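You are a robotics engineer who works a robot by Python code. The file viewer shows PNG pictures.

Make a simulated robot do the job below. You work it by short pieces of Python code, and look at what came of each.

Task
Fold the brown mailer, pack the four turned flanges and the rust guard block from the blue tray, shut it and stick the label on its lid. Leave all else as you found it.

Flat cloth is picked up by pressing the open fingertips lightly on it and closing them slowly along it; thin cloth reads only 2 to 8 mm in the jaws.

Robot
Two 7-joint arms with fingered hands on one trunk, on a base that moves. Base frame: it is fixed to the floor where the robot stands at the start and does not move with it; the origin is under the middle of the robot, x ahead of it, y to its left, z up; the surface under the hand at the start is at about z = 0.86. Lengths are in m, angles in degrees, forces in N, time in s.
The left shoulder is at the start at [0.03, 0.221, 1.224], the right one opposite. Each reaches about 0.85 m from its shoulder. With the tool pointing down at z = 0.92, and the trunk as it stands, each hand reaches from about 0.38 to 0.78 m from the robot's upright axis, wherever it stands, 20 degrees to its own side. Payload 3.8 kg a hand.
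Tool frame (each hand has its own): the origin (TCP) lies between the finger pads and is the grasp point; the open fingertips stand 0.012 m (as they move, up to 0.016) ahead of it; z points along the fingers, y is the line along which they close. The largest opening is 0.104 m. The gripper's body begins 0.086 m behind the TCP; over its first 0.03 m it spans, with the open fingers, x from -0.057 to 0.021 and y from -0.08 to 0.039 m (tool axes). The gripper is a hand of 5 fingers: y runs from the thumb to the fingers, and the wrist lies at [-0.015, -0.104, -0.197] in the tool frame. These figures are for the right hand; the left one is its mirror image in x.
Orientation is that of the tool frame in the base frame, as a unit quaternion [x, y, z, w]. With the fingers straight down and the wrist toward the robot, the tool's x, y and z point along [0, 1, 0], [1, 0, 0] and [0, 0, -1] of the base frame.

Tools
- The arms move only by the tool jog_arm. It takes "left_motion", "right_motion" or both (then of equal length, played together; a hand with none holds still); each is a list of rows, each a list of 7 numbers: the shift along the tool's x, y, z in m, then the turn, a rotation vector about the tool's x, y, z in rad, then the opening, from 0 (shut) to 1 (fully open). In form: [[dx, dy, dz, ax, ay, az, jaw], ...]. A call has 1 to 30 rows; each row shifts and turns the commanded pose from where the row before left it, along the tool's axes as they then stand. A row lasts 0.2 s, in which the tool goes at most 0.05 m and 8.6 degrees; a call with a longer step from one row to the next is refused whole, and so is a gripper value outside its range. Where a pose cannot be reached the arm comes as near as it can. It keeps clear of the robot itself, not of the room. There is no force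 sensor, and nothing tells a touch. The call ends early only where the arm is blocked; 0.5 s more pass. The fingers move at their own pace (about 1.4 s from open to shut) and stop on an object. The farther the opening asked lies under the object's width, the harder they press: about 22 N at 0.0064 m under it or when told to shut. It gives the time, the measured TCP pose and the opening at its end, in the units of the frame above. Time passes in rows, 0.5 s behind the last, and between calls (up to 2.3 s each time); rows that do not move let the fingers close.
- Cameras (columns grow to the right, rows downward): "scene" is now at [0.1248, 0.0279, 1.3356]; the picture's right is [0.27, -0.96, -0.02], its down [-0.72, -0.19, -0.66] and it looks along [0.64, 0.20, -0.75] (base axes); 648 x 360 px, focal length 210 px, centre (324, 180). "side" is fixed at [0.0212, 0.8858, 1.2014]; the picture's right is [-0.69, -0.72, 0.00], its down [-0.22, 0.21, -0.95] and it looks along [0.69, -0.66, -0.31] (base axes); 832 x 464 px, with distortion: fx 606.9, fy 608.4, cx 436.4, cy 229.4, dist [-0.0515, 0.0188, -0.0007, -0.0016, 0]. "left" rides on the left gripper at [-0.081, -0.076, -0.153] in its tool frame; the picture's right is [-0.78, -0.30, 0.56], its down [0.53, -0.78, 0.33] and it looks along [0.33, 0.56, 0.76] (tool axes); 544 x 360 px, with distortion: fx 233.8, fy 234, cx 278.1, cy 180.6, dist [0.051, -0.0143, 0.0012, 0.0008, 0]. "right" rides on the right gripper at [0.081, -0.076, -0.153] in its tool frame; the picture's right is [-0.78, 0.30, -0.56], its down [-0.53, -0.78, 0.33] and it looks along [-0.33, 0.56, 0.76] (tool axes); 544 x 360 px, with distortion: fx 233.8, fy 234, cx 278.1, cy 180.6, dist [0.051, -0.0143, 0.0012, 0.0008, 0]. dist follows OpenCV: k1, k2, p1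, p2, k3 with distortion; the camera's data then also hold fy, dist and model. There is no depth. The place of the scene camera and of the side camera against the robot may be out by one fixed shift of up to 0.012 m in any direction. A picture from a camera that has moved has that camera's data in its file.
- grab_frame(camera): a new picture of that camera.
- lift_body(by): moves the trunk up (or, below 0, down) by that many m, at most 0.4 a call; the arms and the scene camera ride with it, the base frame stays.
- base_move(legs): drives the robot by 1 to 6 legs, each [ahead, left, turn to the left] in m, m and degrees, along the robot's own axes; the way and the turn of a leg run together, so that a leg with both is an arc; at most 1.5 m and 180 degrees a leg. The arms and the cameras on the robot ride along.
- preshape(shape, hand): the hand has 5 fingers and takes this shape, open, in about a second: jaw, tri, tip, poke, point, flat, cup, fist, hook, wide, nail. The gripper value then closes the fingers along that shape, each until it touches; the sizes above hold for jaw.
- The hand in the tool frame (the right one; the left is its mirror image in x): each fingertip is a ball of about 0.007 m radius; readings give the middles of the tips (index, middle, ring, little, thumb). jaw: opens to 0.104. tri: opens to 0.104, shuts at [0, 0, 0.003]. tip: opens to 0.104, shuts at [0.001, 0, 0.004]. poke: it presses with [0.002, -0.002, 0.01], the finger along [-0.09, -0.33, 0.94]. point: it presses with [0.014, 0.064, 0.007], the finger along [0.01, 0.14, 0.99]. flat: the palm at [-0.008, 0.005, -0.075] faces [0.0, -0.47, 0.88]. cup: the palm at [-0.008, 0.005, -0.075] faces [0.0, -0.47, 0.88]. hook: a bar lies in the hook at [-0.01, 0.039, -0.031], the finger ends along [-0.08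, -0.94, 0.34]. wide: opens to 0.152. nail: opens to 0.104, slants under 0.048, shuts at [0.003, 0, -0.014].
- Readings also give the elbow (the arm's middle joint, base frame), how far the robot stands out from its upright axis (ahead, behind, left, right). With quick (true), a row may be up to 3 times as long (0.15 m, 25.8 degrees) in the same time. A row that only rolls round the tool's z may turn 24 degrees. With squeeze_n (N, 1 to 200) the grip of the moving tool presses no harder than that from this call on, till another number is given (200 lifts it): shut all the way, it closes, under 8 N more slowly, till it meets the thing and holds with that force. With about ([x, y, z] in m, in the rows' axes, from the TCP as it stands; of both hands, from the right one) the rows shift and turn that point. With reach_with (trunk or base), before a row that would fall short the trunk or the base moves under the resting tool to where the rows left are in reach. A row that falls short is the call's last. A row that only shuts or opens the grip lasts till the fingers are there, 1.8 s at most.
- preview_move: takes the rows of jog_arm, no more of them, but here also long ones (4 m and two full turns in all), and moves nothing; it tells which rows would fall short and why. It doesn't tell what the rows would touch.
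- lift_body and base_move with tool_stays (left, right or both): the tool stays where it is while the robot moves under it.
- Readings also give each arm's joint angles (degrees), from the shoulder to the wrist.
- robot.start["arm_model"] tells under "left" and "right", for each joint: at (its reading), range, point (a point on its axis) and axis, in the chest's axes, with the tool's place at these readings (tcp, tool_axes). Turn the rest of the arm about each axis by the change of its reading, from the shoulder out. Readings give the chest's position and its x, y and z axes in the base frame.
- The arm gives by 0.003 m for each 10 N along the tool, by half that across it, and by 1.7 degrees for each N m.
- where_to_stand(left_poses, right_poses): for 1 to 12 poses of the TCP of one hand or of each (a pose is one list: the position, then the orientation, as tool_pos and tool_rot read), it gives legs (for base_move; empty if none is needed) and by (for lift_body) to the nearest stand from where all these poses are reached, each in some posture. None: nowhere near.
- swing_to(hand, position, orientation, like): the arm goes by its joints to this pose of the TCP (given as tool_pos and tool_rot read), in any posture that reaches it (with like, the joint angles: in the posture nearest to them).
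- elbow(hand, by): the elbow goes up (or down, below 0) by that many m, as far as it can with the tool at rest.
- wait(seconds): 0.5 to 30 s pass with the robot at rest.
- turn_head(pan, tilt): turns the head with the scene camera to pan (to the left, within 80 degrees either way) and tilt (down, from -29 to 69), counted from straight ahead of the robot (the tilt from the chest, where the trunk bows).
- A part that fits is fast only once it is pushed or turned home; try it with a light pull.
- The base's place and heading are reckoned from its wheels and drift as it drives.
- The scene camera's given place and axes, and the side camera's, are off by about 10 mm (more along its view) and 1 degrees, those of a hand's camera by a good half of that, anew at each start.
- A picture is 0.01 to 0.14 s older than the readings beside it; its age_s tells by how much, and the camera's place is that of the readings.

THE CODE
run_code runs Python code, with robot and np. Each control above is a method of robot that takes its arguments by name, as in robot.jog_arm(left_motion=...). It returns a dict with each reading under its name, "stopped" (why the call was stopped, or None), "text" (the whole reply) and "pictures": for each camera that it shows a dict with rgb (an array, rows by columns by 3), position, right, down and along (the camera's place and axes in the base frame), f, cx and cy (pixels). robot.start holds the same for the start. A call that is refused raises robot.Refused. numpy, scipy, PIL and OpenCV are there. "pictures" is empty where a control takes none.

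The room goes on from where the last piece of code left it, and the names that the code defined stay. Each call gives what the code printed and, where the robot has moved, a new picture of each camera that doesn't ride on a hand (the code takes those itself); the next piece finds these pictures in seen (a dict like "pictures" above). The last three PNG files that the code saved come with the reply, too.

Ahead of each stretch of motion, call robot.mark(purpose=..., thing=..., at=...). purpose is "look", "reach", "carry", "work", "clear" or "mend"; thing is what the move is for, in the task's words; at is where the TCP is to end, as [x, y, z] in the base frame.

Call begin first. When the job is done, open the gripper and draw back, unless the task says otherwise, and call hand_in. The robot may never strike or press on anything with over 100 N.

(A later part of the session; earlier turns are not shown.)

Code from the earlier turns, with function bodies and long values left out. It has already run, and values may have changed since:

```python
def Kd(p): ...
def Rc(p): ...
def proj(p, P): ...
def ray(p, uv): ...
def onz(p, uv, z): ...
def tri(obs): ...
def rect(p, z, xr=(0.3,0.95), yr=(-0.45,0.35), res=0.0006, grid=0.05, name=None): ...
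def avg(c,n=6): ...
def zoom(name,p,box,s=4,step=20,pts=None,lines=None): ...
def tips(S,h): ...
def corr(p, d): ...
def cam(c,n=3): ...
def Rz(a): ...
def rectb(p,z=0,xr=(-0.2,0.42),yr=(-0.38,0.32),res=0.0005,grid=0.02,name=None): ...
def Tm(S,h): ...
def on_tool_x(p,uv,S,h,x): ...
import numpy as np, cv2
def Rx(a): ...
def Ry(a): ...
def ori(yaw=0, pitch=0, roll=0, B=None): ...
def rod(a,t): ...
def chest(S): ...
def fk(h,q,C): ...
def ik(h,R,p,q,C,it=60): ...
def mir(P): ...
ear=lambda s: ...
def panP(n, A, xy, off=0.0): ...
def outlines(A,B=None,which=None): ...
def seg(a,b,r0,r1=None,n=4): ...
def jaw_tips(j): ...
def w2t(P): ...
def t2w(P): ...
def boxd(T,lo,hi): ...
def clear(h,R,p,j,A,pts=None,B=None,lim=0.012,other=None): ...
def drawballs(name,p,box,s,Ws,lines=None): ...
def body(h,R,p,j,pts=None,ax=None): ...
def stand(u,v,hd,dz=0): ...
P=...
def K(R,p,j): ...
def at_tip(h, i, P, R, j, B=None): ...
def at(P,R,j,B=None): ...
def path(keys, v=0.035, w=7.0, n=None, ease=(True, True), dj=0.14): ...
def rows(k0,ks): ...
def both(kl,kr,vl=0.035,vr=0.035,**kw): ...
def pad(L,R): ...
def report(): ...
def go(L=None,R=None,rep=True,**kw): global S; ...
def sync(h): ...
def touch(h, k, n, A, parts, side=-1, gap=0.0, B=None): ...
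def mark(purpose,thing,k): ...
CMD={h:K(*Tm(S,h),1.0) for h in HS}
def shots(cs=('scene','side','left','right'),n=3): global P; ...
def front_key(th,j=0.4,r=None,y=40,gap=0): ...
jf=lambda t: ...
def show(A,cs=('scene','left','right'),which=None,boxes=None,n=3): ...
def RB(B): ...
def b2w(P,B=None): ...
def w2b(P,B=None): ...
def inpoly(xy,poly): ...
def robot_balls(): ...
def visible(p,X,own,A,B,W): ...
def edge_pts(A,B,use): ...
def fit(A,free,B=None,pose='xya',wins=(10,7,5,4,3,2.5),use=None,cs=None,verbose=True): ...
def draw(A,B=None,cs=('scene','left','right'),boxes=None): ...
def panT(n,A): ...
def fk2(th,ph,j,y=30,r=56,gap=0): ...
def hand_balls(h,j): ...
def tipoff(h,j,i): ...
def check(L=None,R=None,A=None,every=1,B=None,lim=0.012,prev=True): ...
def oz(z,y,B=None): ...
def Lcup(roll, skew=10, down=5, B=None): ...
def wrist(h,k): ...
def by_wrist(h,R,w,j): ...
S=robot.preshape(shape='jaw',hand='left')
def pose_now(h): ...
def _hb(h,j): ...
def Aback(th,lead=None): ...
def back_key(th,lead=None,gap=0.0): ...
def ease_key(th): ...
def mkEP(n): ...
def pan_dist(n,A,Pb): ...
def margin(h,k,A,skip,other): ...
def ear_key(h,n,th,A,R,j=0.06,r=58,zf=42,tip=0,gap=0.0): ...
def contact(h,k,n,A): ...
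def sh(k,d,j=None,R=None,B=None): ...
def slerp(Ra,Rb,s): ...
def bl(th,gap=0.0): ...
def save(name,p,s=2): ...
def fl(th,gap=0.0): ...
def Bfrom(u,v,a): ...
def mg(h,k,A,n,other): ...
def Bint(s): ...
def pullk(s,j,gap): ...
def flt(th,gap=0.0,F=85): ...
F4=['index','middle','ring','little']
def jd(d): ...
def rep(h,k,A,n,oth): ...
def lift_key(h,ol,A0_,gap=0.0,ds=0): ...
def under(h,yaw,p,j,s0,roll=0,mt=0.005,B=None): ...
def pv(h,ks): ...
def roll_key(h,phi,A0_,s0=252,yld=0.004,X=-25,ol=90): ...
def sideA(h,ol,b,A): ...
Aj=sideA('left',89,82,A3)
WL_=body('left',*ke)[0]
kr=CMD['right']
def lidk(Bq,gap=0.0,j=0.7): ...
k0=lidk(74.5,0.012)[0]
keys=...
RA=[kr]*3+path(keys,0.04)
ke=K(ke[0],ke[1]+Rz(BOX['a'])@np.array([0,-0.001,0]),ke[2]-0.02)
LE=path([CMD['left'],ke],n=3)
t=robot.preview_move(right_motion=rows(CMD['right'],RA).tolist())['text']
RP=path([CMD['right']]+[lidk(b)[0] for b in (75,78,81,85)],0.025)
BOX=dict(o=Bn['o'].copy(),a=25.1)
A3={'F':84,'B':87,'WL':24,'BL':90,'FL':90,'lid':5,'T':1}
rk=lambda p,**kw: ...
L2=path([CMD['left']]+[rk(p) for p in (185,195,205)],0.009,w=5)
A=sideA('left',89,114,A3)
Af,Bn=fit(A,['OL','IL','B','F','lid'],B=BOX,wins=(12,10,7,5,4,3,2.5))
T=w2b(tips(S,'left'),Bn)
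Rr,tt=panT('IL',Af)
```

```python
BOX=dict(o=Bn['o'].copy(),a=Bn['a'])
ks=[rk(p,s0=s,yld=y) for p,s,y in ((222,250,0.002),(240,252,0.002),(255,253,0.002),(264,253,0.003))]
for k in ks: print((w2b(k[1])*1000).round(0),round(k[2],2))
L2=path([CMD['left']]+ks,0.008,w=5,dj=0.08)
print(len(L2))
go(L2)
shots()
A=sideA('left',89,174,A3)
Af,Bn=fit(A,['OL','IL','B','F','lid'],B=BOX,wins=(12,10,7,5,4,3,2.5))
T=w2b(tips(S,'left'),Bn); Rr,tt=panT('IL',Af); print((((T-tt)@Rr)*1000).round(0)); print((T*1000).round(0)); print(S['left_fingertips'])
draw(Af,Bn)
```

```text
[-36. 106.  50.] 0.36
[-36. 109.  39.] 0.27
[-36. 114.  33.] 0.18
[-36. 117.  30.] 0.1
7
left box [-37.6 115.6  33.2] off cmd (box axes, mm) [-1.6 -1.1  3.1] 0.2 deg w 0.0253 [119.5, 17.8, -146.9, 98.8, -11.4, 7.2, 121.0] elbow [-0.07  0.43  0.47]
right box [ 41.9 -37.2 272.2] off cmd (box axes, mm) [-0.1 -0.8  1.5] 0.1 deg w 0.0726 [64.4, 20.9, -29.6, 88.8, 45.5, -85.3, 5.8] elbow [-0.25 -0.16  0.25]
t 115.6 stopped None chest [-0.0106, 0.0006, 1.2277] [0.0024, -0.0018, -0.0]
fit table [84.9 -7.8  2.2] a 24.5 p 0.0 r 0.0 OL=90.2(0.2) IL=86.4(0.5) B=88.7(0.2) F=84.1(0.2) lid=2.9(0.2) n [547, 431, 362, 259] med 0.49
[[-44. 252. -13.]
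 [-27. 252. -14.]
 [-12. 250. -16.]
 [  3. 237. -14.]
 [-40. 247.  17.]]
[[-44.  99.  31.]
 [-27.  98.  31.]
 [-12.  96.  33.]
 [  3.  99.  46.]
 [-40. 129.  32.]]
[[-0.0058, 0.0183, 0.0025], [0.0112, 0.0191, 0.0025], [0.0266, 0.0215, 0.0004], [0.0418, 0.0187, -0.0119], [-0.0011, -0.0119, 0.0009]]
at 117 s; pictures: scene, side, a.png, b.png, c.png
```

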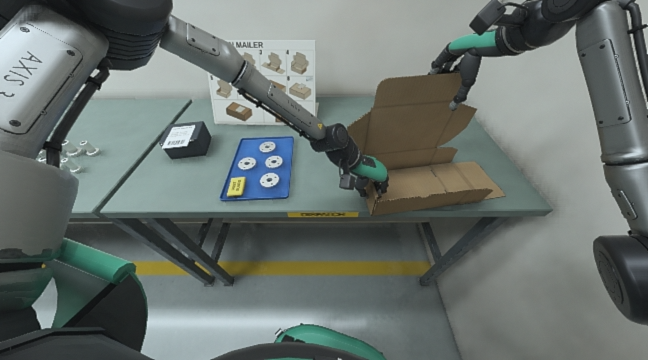

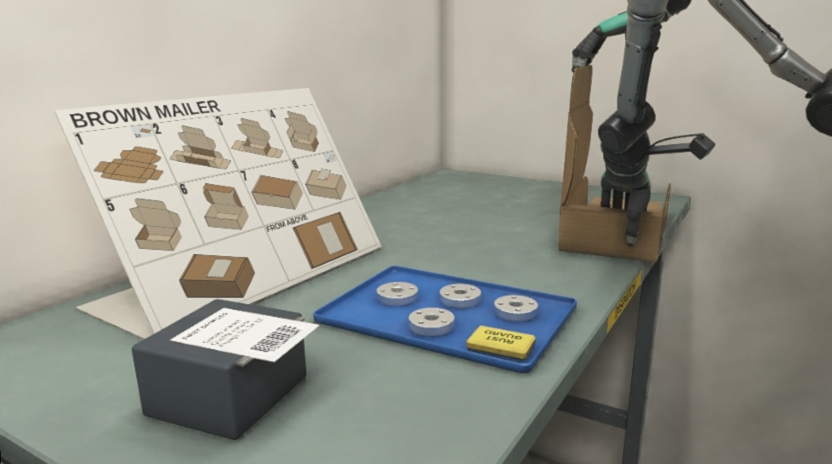

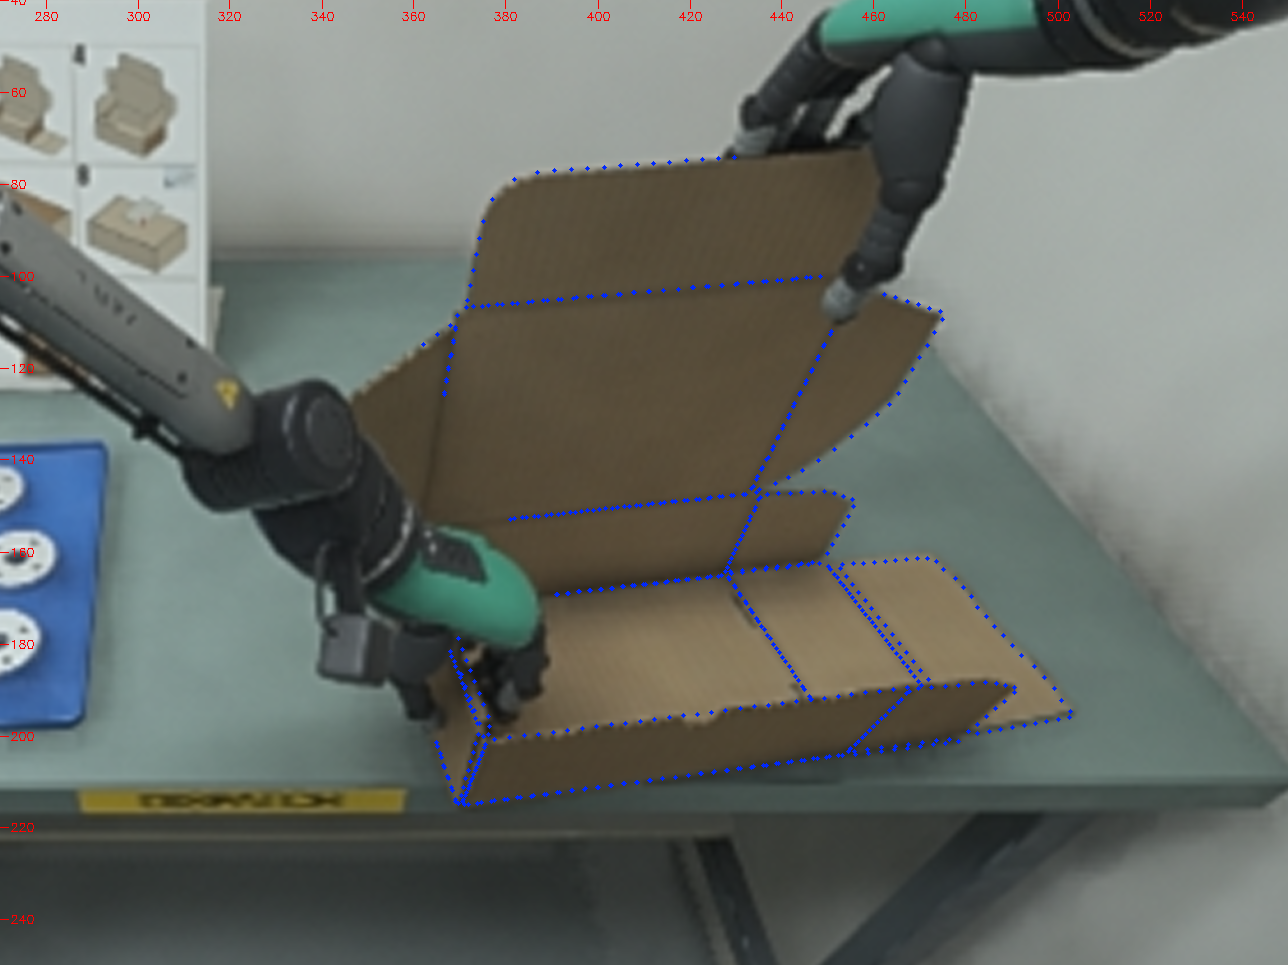

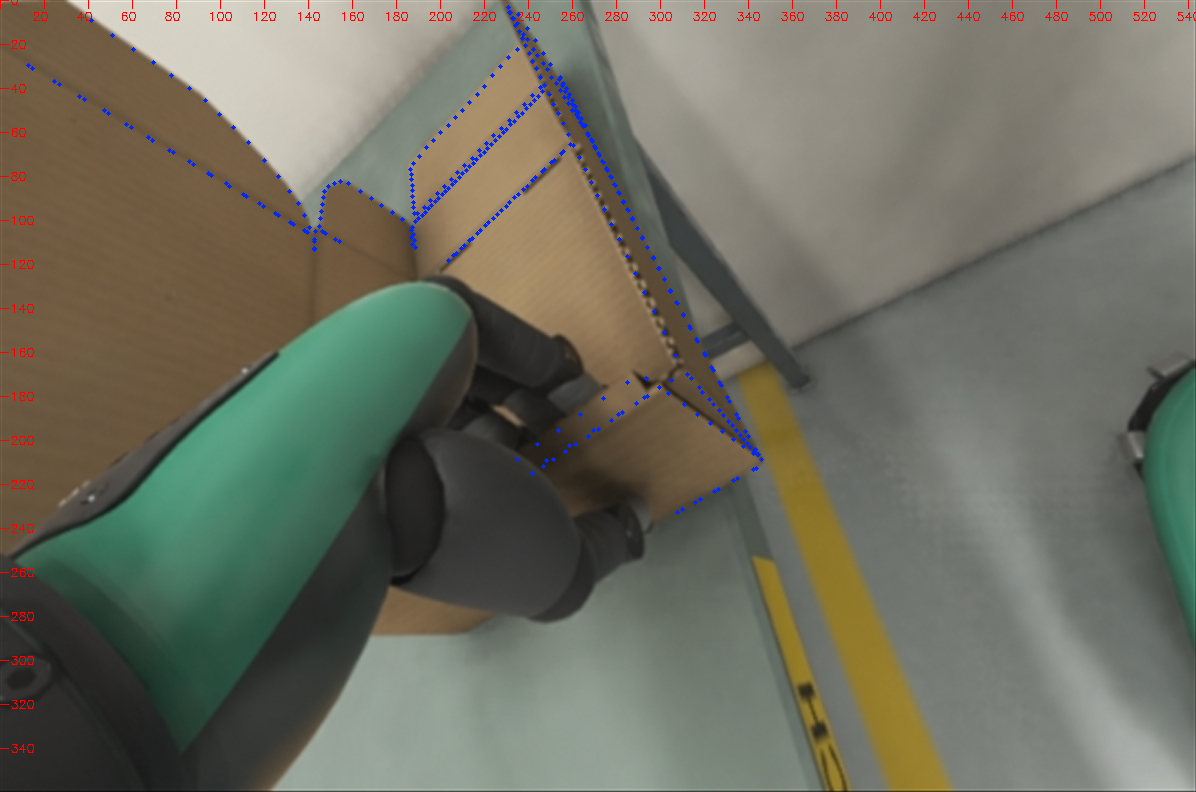

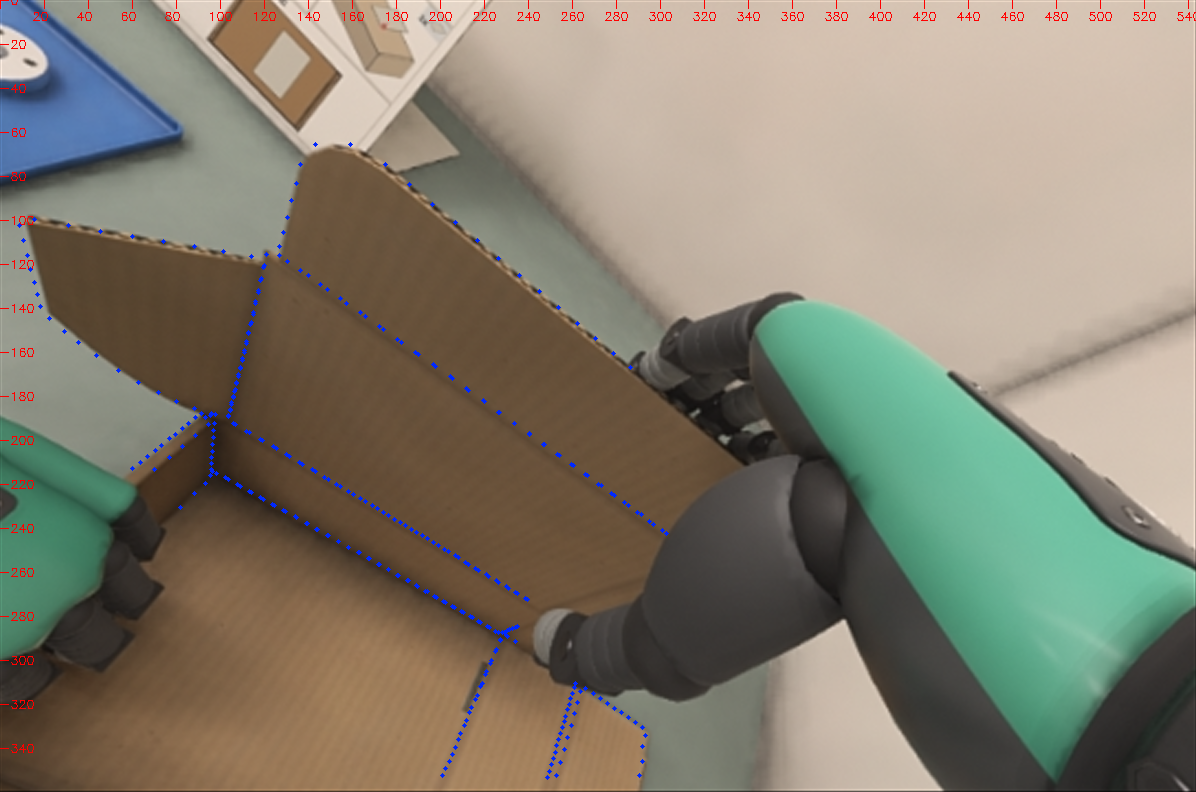

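```python
r=robot.grab_frame('right'); print({k:v for k,v in r.items() if k not in('text','pictures')})
shots()
Af,Bn=fit(Af,['OL','IL','B','F','lid'],B=Bn,wins=(5,4,3,2.5))
zoom('a.png',P['right'],(0,160,160,320),7)
zoom('b.png',P['left'],(200,130,370,260),7)
zoom('c.png',P['scene'],(350,160,410,225),16)
```

```text
Traceback (most recent call last):
  File "code97", line 2, in <module>
    r=robot.grab_frame('right'); print({k:v for k,v in r.items() if k not in('text','pictures')})
TypeError: Robot.__getattr__.<locals>.call() takes 0 positional arguments but 1 was given
at 117 s; pictures: none, as the robot has not moved
```

```python
r=robot.grab_frame(camera='right'); print({k:v for k,v in r.items() if k not in('text','pictures')})
shots()
Af,Bn=fit(Af,['OL','IL','B','F','lid'],B=Bn,wins=(5,4,3,2.5))
zoom('a.png',P['right'],(0,160,160,320),7)
zoom('b.png',P['left'],(200,130,370,260),7)
zoom('c.png',P['scene'],(350,160,410,225),16)
```

```text
{'stopped': None, 'taken': ''}
fit table [ 84.3 -10.8   2.2] a 24.3 p 0.0 r 0.0 OL=90.4(0.2) IL=91.0(0.6) B=88.6(0.2) F=84.0(0.2) lid=2.7(0.2) n [558, 449, 370, 262] med 0.49
at 117 s; pictures: a.png, b.png, c.png
```

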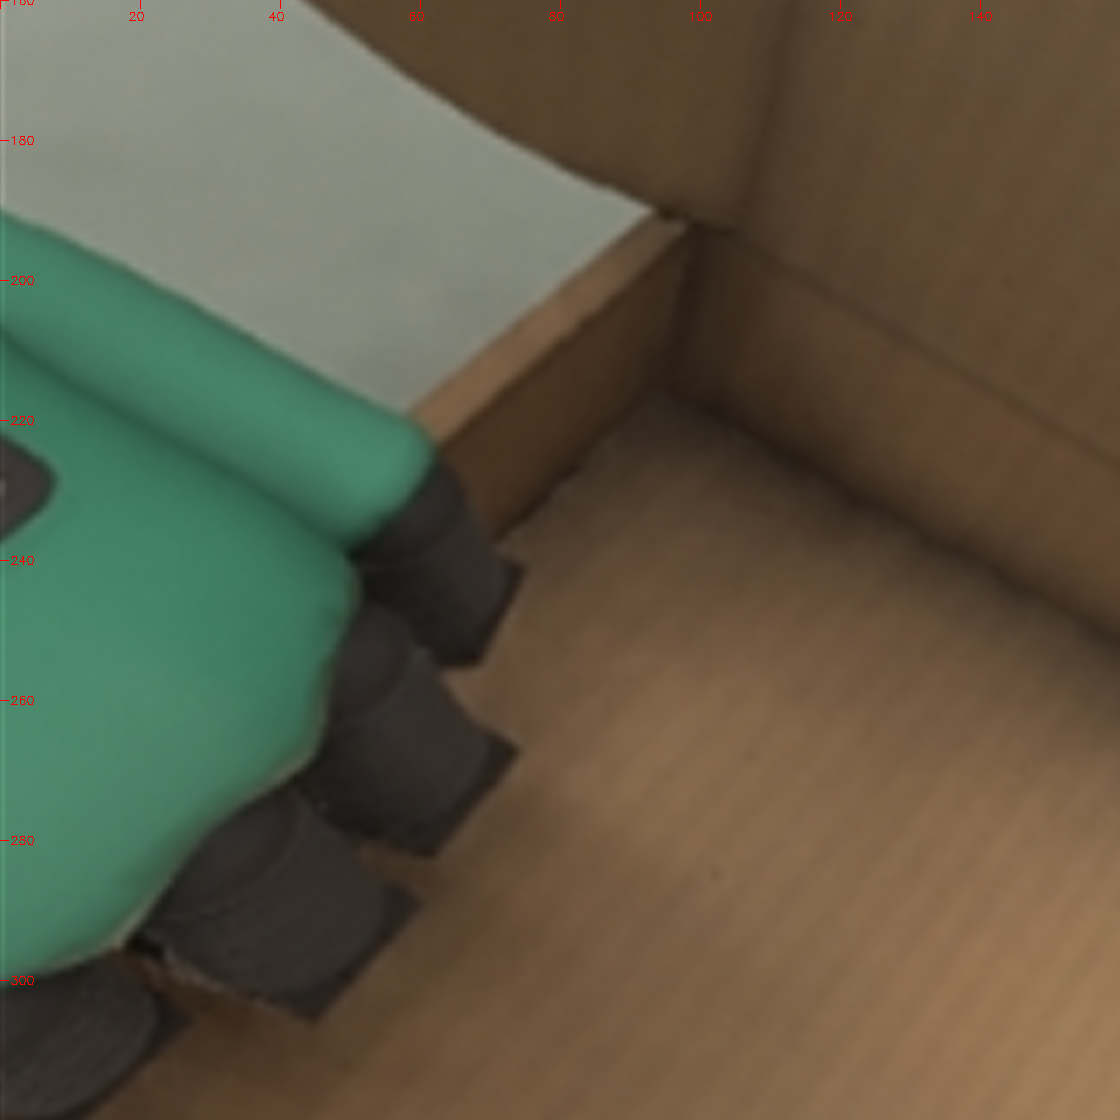

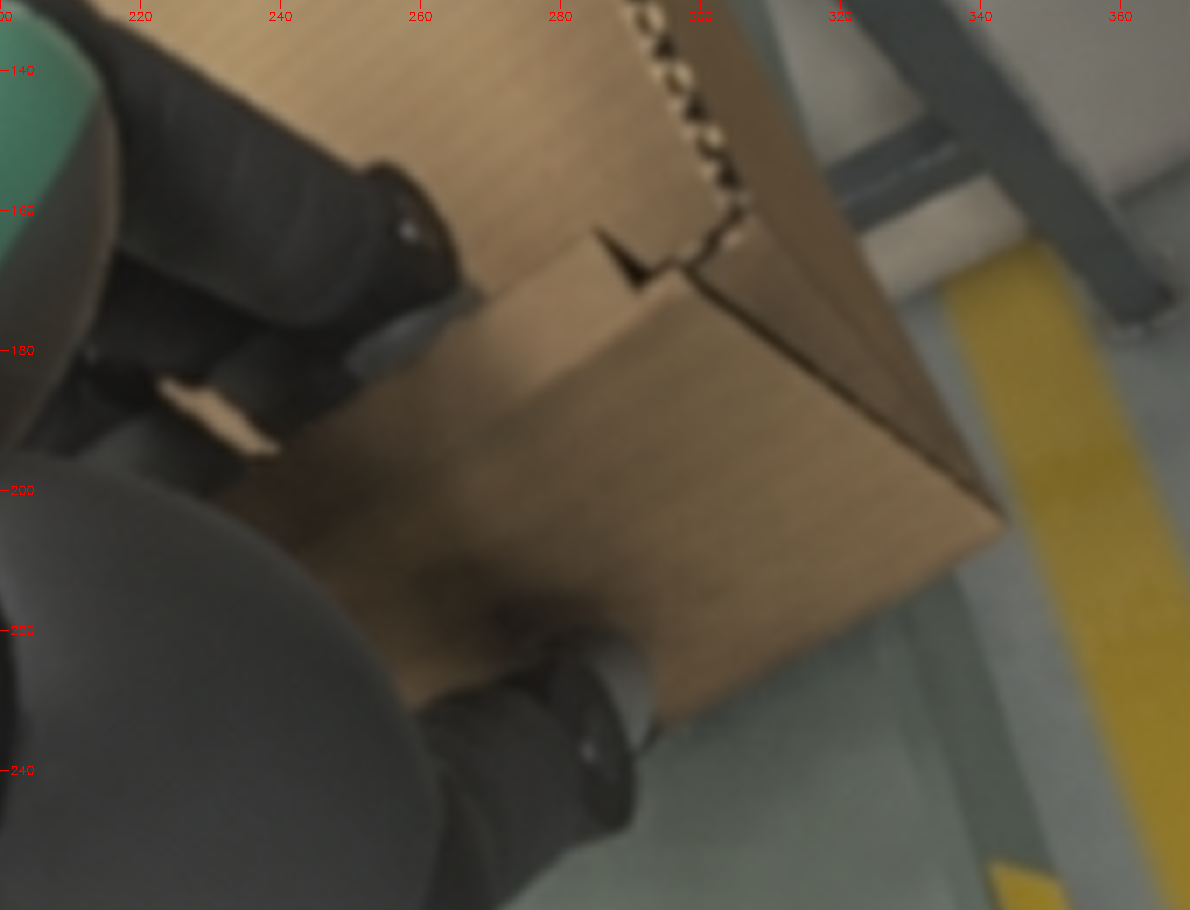

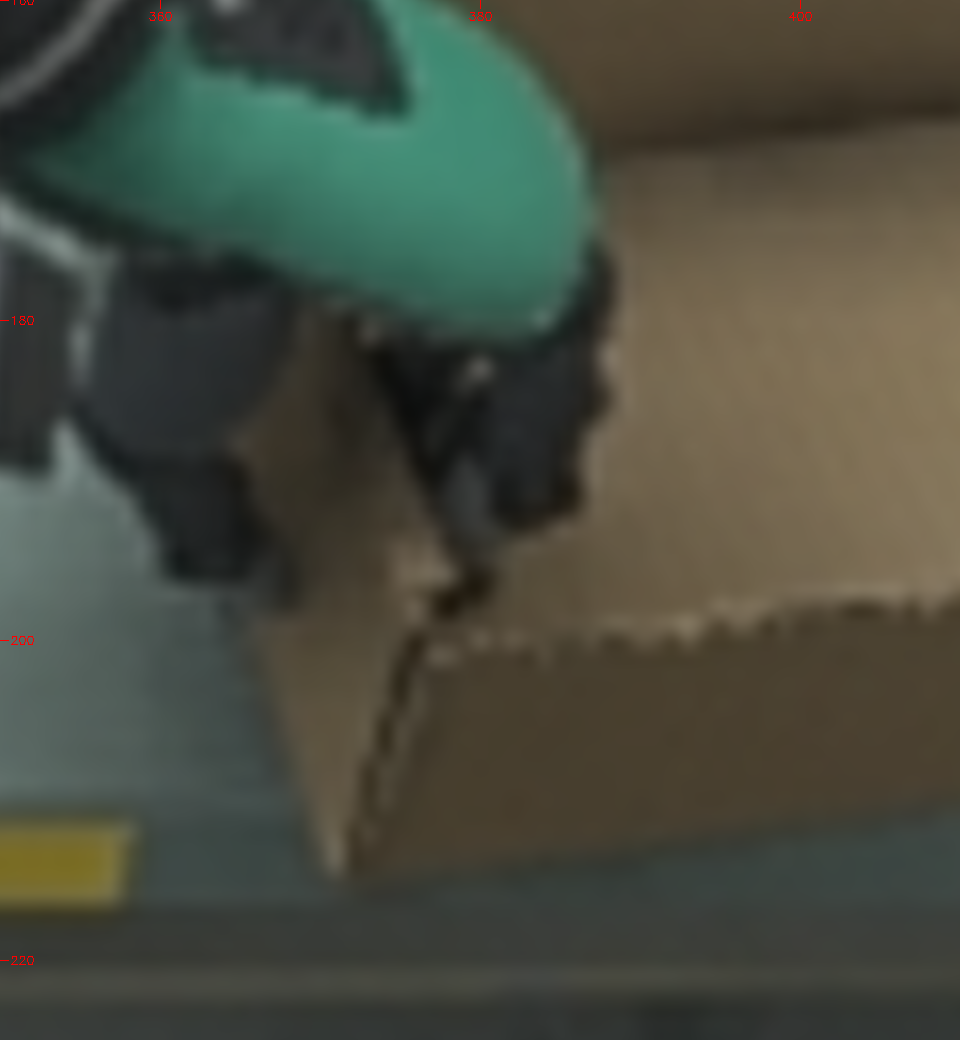

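```python
k=CMD['left']
go([K(k[0],k[1],0.0)])
print(S['left_fingertips'])
shots()
A=dict(Af); A['SL']=90; A['IL']=90
Af,Bn=fit(A,['OL','IL','B','F','lid'],B=Bn,wins=(5,4,3,2.5))
T=w2b(tips(S,'left'),Bn); print((T*1000).round(1))
zoom('a.png',P['right'],(40,180,130,270),12)
```

```text
left box [-37.6 116.1  31.8] off cmd (box axes, mm) [-1.6 -0.5  1.7] 0.2 deg w 0.0129 [119.2, 17.7, -146.9, 98.5, -11.1, 7.4, 120.5] elbow [-0.07  0.42  0.46]
right box [ 42.3 -37.1 272. ] off cmd (box axes, mm) [ 0.3 -0.7  1.3] 0.2 deg w 0.0709 [64.4, 20.9, -29.6, 88.8, 45.5, -85.3, 5.8] elbow [-0.25 -0.16  0.25]
t 117.8 stopped None chest [-0.0102, 0.0008, 1.2277] [0.0024, -0.0018, -0.0]
[[-0.0055, 0.0118, 0.0037], [0.0105, 0.0126, 0.0033], [0.0285, 0.0121, -0.0004], [0.0425, 0.0131, -0.0125], [-0.0002, -0.0057, 0.0007]]
fit table [ 84.2 -11.3   2.2] a 24.3 p 0.0 r 0.0 OL=89.9(0.2) IL=88.9(0.6) B=88.2(0.2) F=84.1(0.2) lid=3.2(0.2) n [546, 444, 373, 278] med 0.50
[[-43.2 109.3  28.3]
 [-27.2 108.6  28.8]
 [ -9.2 109.2  32.4]
 [  4.8 108.5  44.6]
 [-38.  126.9  31. ]]
at 118 s; pictures: scene, side, a.png
```

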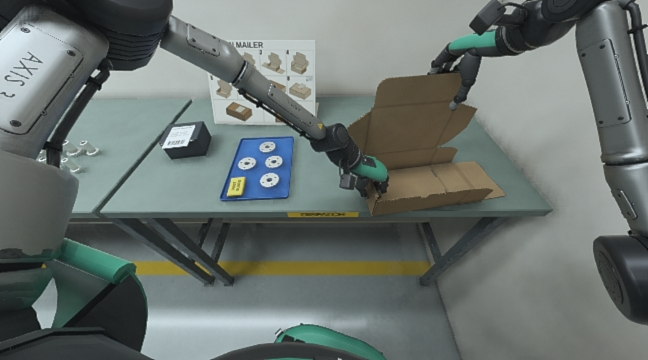

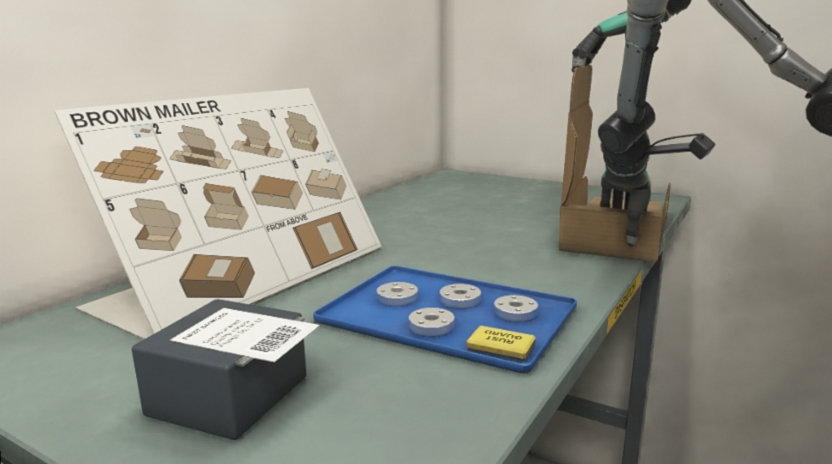

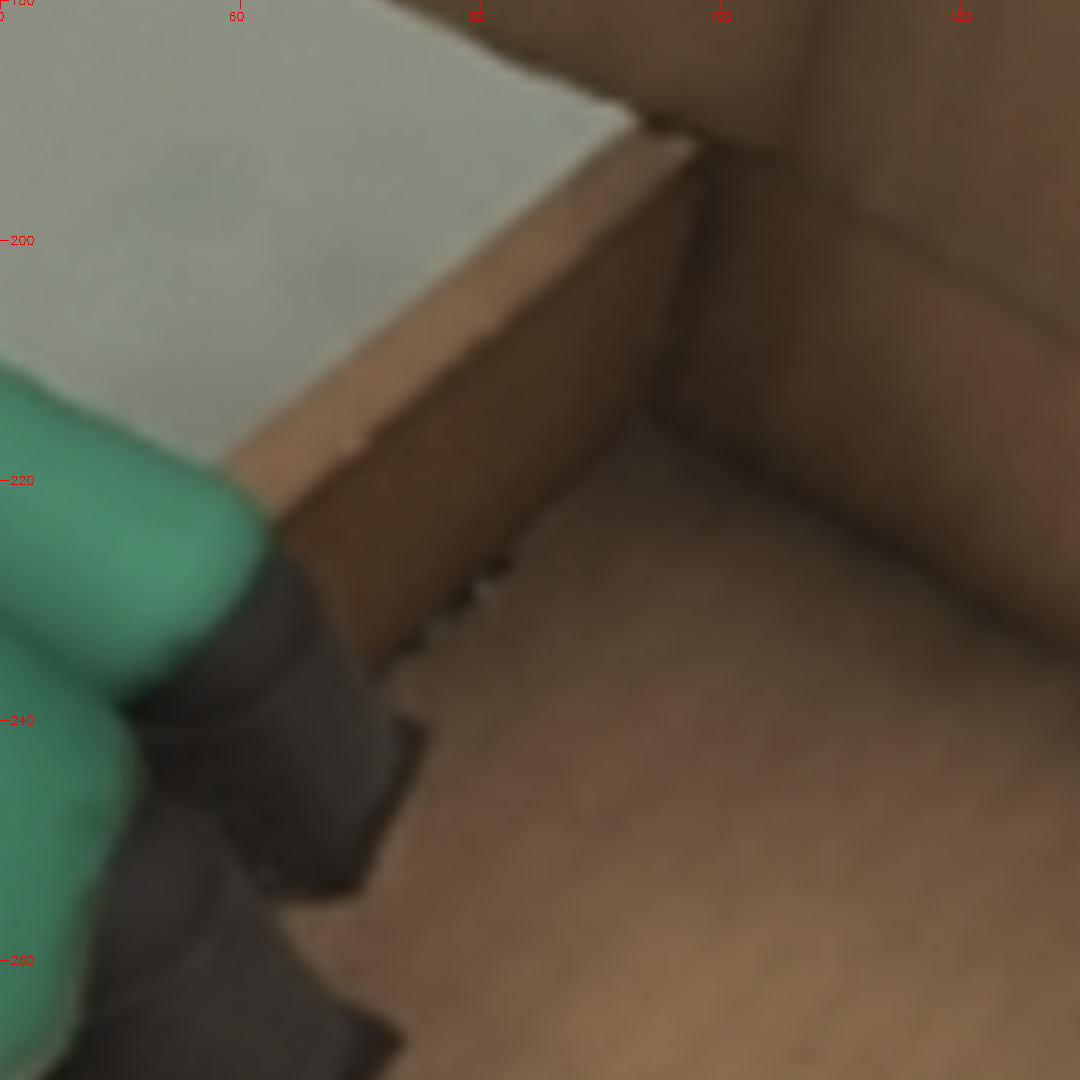

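```python
BOX=dict(o=Bn['o'].copy(),a=Bn['a']); Bc=BOX
A4={'F':86,'B':85,'WL':24,'BL':90,'FL':90,'OL':90,'SL':90,'IL':90}
C=chest(S)
def br(th,gap=0.0,y0=80,p0=36,A_=None):
    Ab=dict(A_ or A4); Ab['B']=Ab['B']+np.interp(th,[0,35,90,128],[0,4,2,0])
    R=ori(np.interp(th,[0,60,128],[y0,55,40]),np.interp(th,[0,60],[p0,36]),np.interp(th,[0,60,128],[0,4,12]))
    return ear_key('right','BR',th,Ab,R,r=np.interp(th,[0,70],[52,58]),zf=np.interp(th,[0,70],[36,38]),gap=gap)
for u,v,a in [(0.092,0.13,-2),(0.085,0.14,4),(0.10,0.14,-6)]:
    BOX=Bfrom(u,v,a); print('--',u,v,a,BOX['o'].round(3))
    kh=at_tip('left',1,(-0.034,0.035,0.007),ori(-6,4),1.0); WLH=body('left',*kh)[0]
    q,e,er,pts=ik('left',kh[0],kh[1],np.array([13,35,-22,111,37,-57,0.]),C,60); print('hold',q.round(0),round(e*1000))
    for y0 in (70,82):
        q=np.array([44,44,-52,74,-47,38,96.])
        for th in (0,45,95,128):
            k,A=br(th,0.010 if th==0 else 0,y0)
            for it in range(3): q,e,er,pts=ik('right',k[0],k[1],q,C,40)
            print(y0,th,(w2b(k[1])*1000).round(0),contact('right',k,'BR',A),q.round(0),round(e*1000),clear('right',*k,A,pts,None,0.012,WLH))
BOX=Bc
```

```text
-- 0.092 0.13 -2 [0.53  0.056 0.863]
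hold [  8.  21. -30. 122.   1. -78.  29.] 0
70 0 [ 110. -184.   30.] ('index', array([ 156., -180.])) [ 57.  28. -52.  42. -47.  59.  85.] 0 BR/index 11
70 45 [  46. -178.   34.] ('index_tip', array([ 117., -176.])) [ 43.  47. -54.  81. -47.  32. 101.] 0 BR/index_tip 0
70 95 [  20. -135.   37.] ('index_tip', array([ 118., -178.])) [ 50.  53. -73.  96. -46.   5. 115.] 0 BR/index_tip -0
70 128 [  28. -102.   37.] ('index_tip', array([ 117., -178.])) [ 60.  49. -86.  98. -33. -10. 113.] 0 BR/index_tip -0
82 0 [ 111. -184.   30.] ('index', array([ 143., -178.])) [ 67.  16. -50.  16. -51.  78.  75.] 10 BR/index 11
82 45 [  47. -178.   34.] ('index_tip', array([ 117., -176.])) [ 41.  44. -49.  78. -51.  38. 102.] 0 BR/index_tip 0
82 95 [  20. -135.   37.] ('index_tip', array([ 118., -178.])) [ 49.  53. -72.  96. -51.   5. 120.] 0 BR/index_tip -0
82 128 [  28. -102.   37.] ('index_tip', array([ 117., -178.])) [ 60.  49. -87.  98. -35. -10. 115.] 0 BR/index_tip -0
-- 0.085 0.14 4 [0.521 0.064 0.863]
hold [  6.  18. -31. 124.  -6. -82.  34.] 0
70 0 [ 110. -184.   30.] ('index', array([ 156., -180.])) [ 67.  15. -53.  16. -47.  72.  76.] 2 BR/index 11
70 45 [  46. -178.   34.] ('index_tip', array([ 117., -176.])) [ 46.  42. -53.  73. -48.  41.  99.] 0 BR/index_tip -0
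70 95 [  20. -135.   37.] ('index_tip', array([ 118., -178.])) [ 47.  49. -65.  91. -49.  15. 114.] 0 BR/index_tip -0
70 128 [  28. -102.   37.] ('index_tip', array([ 117., -179.])) [ 58.  47. -82.  94. -40.  -1. 117.] 0 BR/index_tip 0
82 0 [ 111. -184.   30.] ('index', array([ 143., -178.])) [ 67.  14. -46.  16. -59.  79.  75.] 24 BR/index 11
82 45 [  47. -178.   34.] ('index_tip', array([ 117., -176.])) [ 42.  36. -43.  69. -58.  49. 101.] 0 BR/index_tip -0
82 95 [  20. -135.   37.] ('index_tip', array([ 118., -178.])) [ 40.  46. -56.  91. -63.  19. 123.] 0 BR/index_tip -0
82 128 [  28. -102.   37.] ('index_tip', array([ 117., -179.])) [ 58.  47. -83.  94. -48.  -1. 125.] 0 BR/index_tip 0
-- 0.1 0.14 -6 [0.535 0.068 0.863]
hold [  9.  25. -27. 122.   9. -75.  25.] 0
70 0 [ 110. -184.   30.] ('index', array([ 156., -180.])) [ 52.  33. -52.  54. -47.  50.  90.] 0 BR/index 11
70 45 [  46. -178.   34.] ('index_tip', array([ 117., -176.])) [ 42.  50. -57.  87. -48.  23. 105.] 0 BR/index_tip -0
70 95 [  20. -135.   37.] ('index_tip', array([ 118., -178.])) [ 57.  54. -83. 100. -40.  -5. 115.] 0 BR/index_tip 0
70 128 [  28. -102.   37.] ('index_tip', array([ 117., -179.])) [ 60.  48. -87. 100. -28. -17. 109.] 0 BR/index_tip -0
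82 0 [ 111. -184.   30.] ('index', array([ 143., -178.])) [ 63.  20. -54.  25. -47.  72.  78.] 0 BR/index 11
82 45 [  47. -178.   34.] ('index_tip', array([ 117., -176.])) [ 42.  48. -55.  84. -48.  28. 103.] 0 BR/index_tip -0
82 95 [  20. -135.   37.] ('index_tip', array([ 118., -178.])) [ 57.  54. -83. 100. -41.  -6. 115.] 0 BR/index_tip 0
82 128 [  28. -102.   37.] ('index_tip', array([ 117., -179.])) [ 60.  48. -88. 100. -28. -17. 109.] 0 BR/index_tip -0
at 118 s; pictures: none, as the robot has not moved
```

```python
BT=Bfrom(0.10,0.14,-7)
kl=CMD['left']; gp=w2b(kl[1],Bc); print(gp)
kle=K(Rz(BT['a']-Bc['a']+3)@kl[0],b2w(gp+np.array([0,0,0.0005]),BT),0.0)
kr=CMD['right']
kr1=sh(kr,(0.030,0,0.006),B=Bc); kr2=sh(kr,(0.040,-0.012,0.045),B=Bc)
krs=K(ori(48,26,B=BT),np.array([0.615,-0.20,1.13]),0.3)
Rk=path([kr,kr1,kr2,krs],0.022,w=6)
Lk=[kl]*4+path([kl,kle],0.02,w=5)
print(len(Lk),len(Rk))
check(Lk,Rk,A4,every=2,B=BT,lim=-0.05)
for k in Rk[:6]: print(clear('right',*k,dict(A4,B=84),None,Bc,0.012,None))
```

```text
[-0.0362  0.1218  0.0301]
15 11
0 l [-50. -60.  30.] j0.00 [ 119.   18. -147.   98.  -12.    7.  121.]  
0 r [ 107. -143.  271.] j0.70 [ 66.  20. -31.  86.  45. -84.   5.]  
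2 l [-50. -60.  30.] j0.00 [ 119.   18. -147.   98.  -12.    7.  121.]  
2 r [ 131. -134.  294.] j0.70 [ 72.  17. -32.  77.  46. -83.   3.]  
4 l [-49. -52.  30.] j0.00 [ 118.   20. -146.   98.  -14.    9.  121.]  
4 r [ 138. -145.  316.] j0.69 [ 75.  17. -31.  74.  48. -83.   1.]  
6 l [-46. -17.  30.] j0.00 [ 115.   28. -143.   95.  -21.   18.  116.]  
6 r [ 136. -173.  311.] j0.60 [ 71.  22. -28.  79.  52. -81.  -3.]  
8 l [-44.  21.  30.] j0.00 [ 110.   35. -137.   91.  -28.   28.  110.]  
8 r [ 125. -218.  292.] j0.44 [ 60.  30. -21.  87.  60. -75. -11.]  
10 l [-41.  59.  30.] j0.00 [ 105.   41. -130.   86.  -32.   39.  104.]  
10 r [ 112. -256.  267.] j0.30 [ 49.  35. -14.  92.  70. -69. -21.]  
12 l [-38.  97.  31.] j0.00 [ 100.   44. -124.   79.  -35.   49.   96.]  
12 r [ 112. -256.  267.] j0.30 [ 49.  36. -14.  92.  70. -69. -21.]  
14 l [-36. 122.  31.] j0.00 [  97.   45. -119.   74.  -37.   56.   91.]  
14 r [ 112. -256.  267.] j0.30 [ 49.  36. -14.  92.  70. -69. -21.]  
every row is in reach
T/ring_tip 0
T/index -8
T/index_tip 3
at 118 s; pictures: scene, side
```

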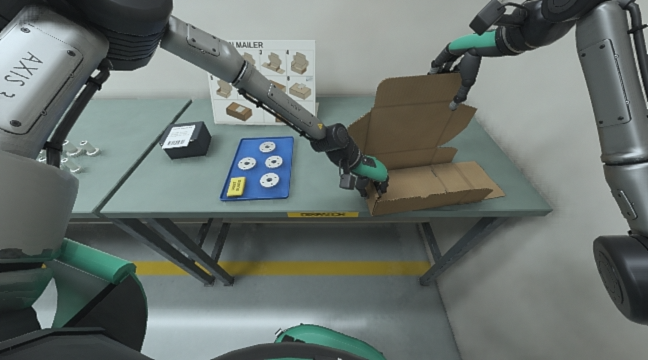

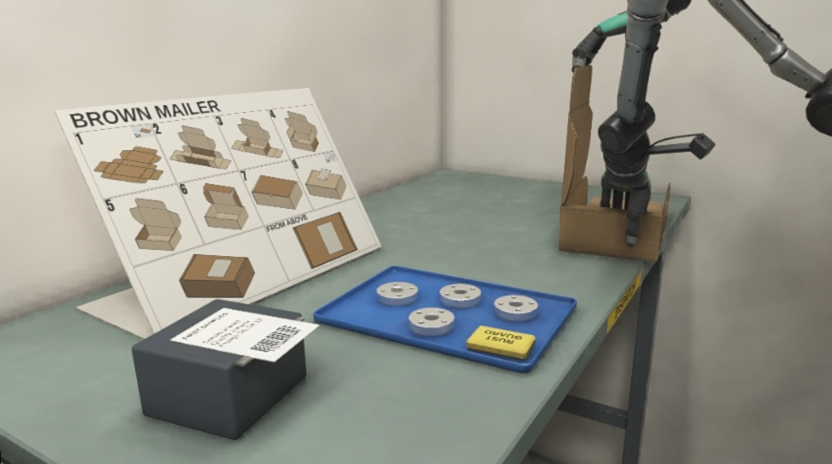

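```python
mark('carry','brown mailer, slid left so its right flap overhangs',Lk[-1])
go(Lk,Rk)
shots()
best=None
for a in (-7,-1):
    Bq=dict(o=b2w(gp,BT)-Rz(a)@gp,a=a); Bq['o'][2]=0.863
    Af,Bn=fit(A4,['B','F','lid'],B=Bq,wins=(16,12,10,7,5,4,3,2.5))
draw(Af,Bn)
```

```text
left box [ 69.8 269.7  33.5] off cmd (box axes, mm) [-0.2 -0.5  2.9] 0.1 deg w 0.0115 [101.0, 43.5, -124.9, 75.0, -31.8, 55.0, 89.1] elbow [-0.07  0.54  0.38]
right box [   1.8 -131.9  267.9] off cmd (box axes, mm) [ 1.9 -2.4  0.9] 0.2 deg w 0.031 [49.2, 32.0, -10.7, 91.8, 66.6, -72.2, -21.8] elbow [-0.32 -0.2   0.21]
t 121.7 stopped None chest [-0.0094, 0.0014, 1.2268] [0.0024, -0.0018, -0.0]
fit table [112.5 139.8   2.2] a -1.6 p 0.0 r 0.0 B=88.1(0.1) F=85.9(0.2) lid=-0.1(0.2) n [649, 466, 374, 472] med 0.53
fit table [112.5 139.8   2.2] a -1.6 p 0.0 r 0.0 B=88.1(0.1) F=85.9(0.2) lid=-0.1(0.2) n [649, 467, 373, 472] med 0.51
at 122 s; pictures: scene, side, a.png, b.png, c.png
```

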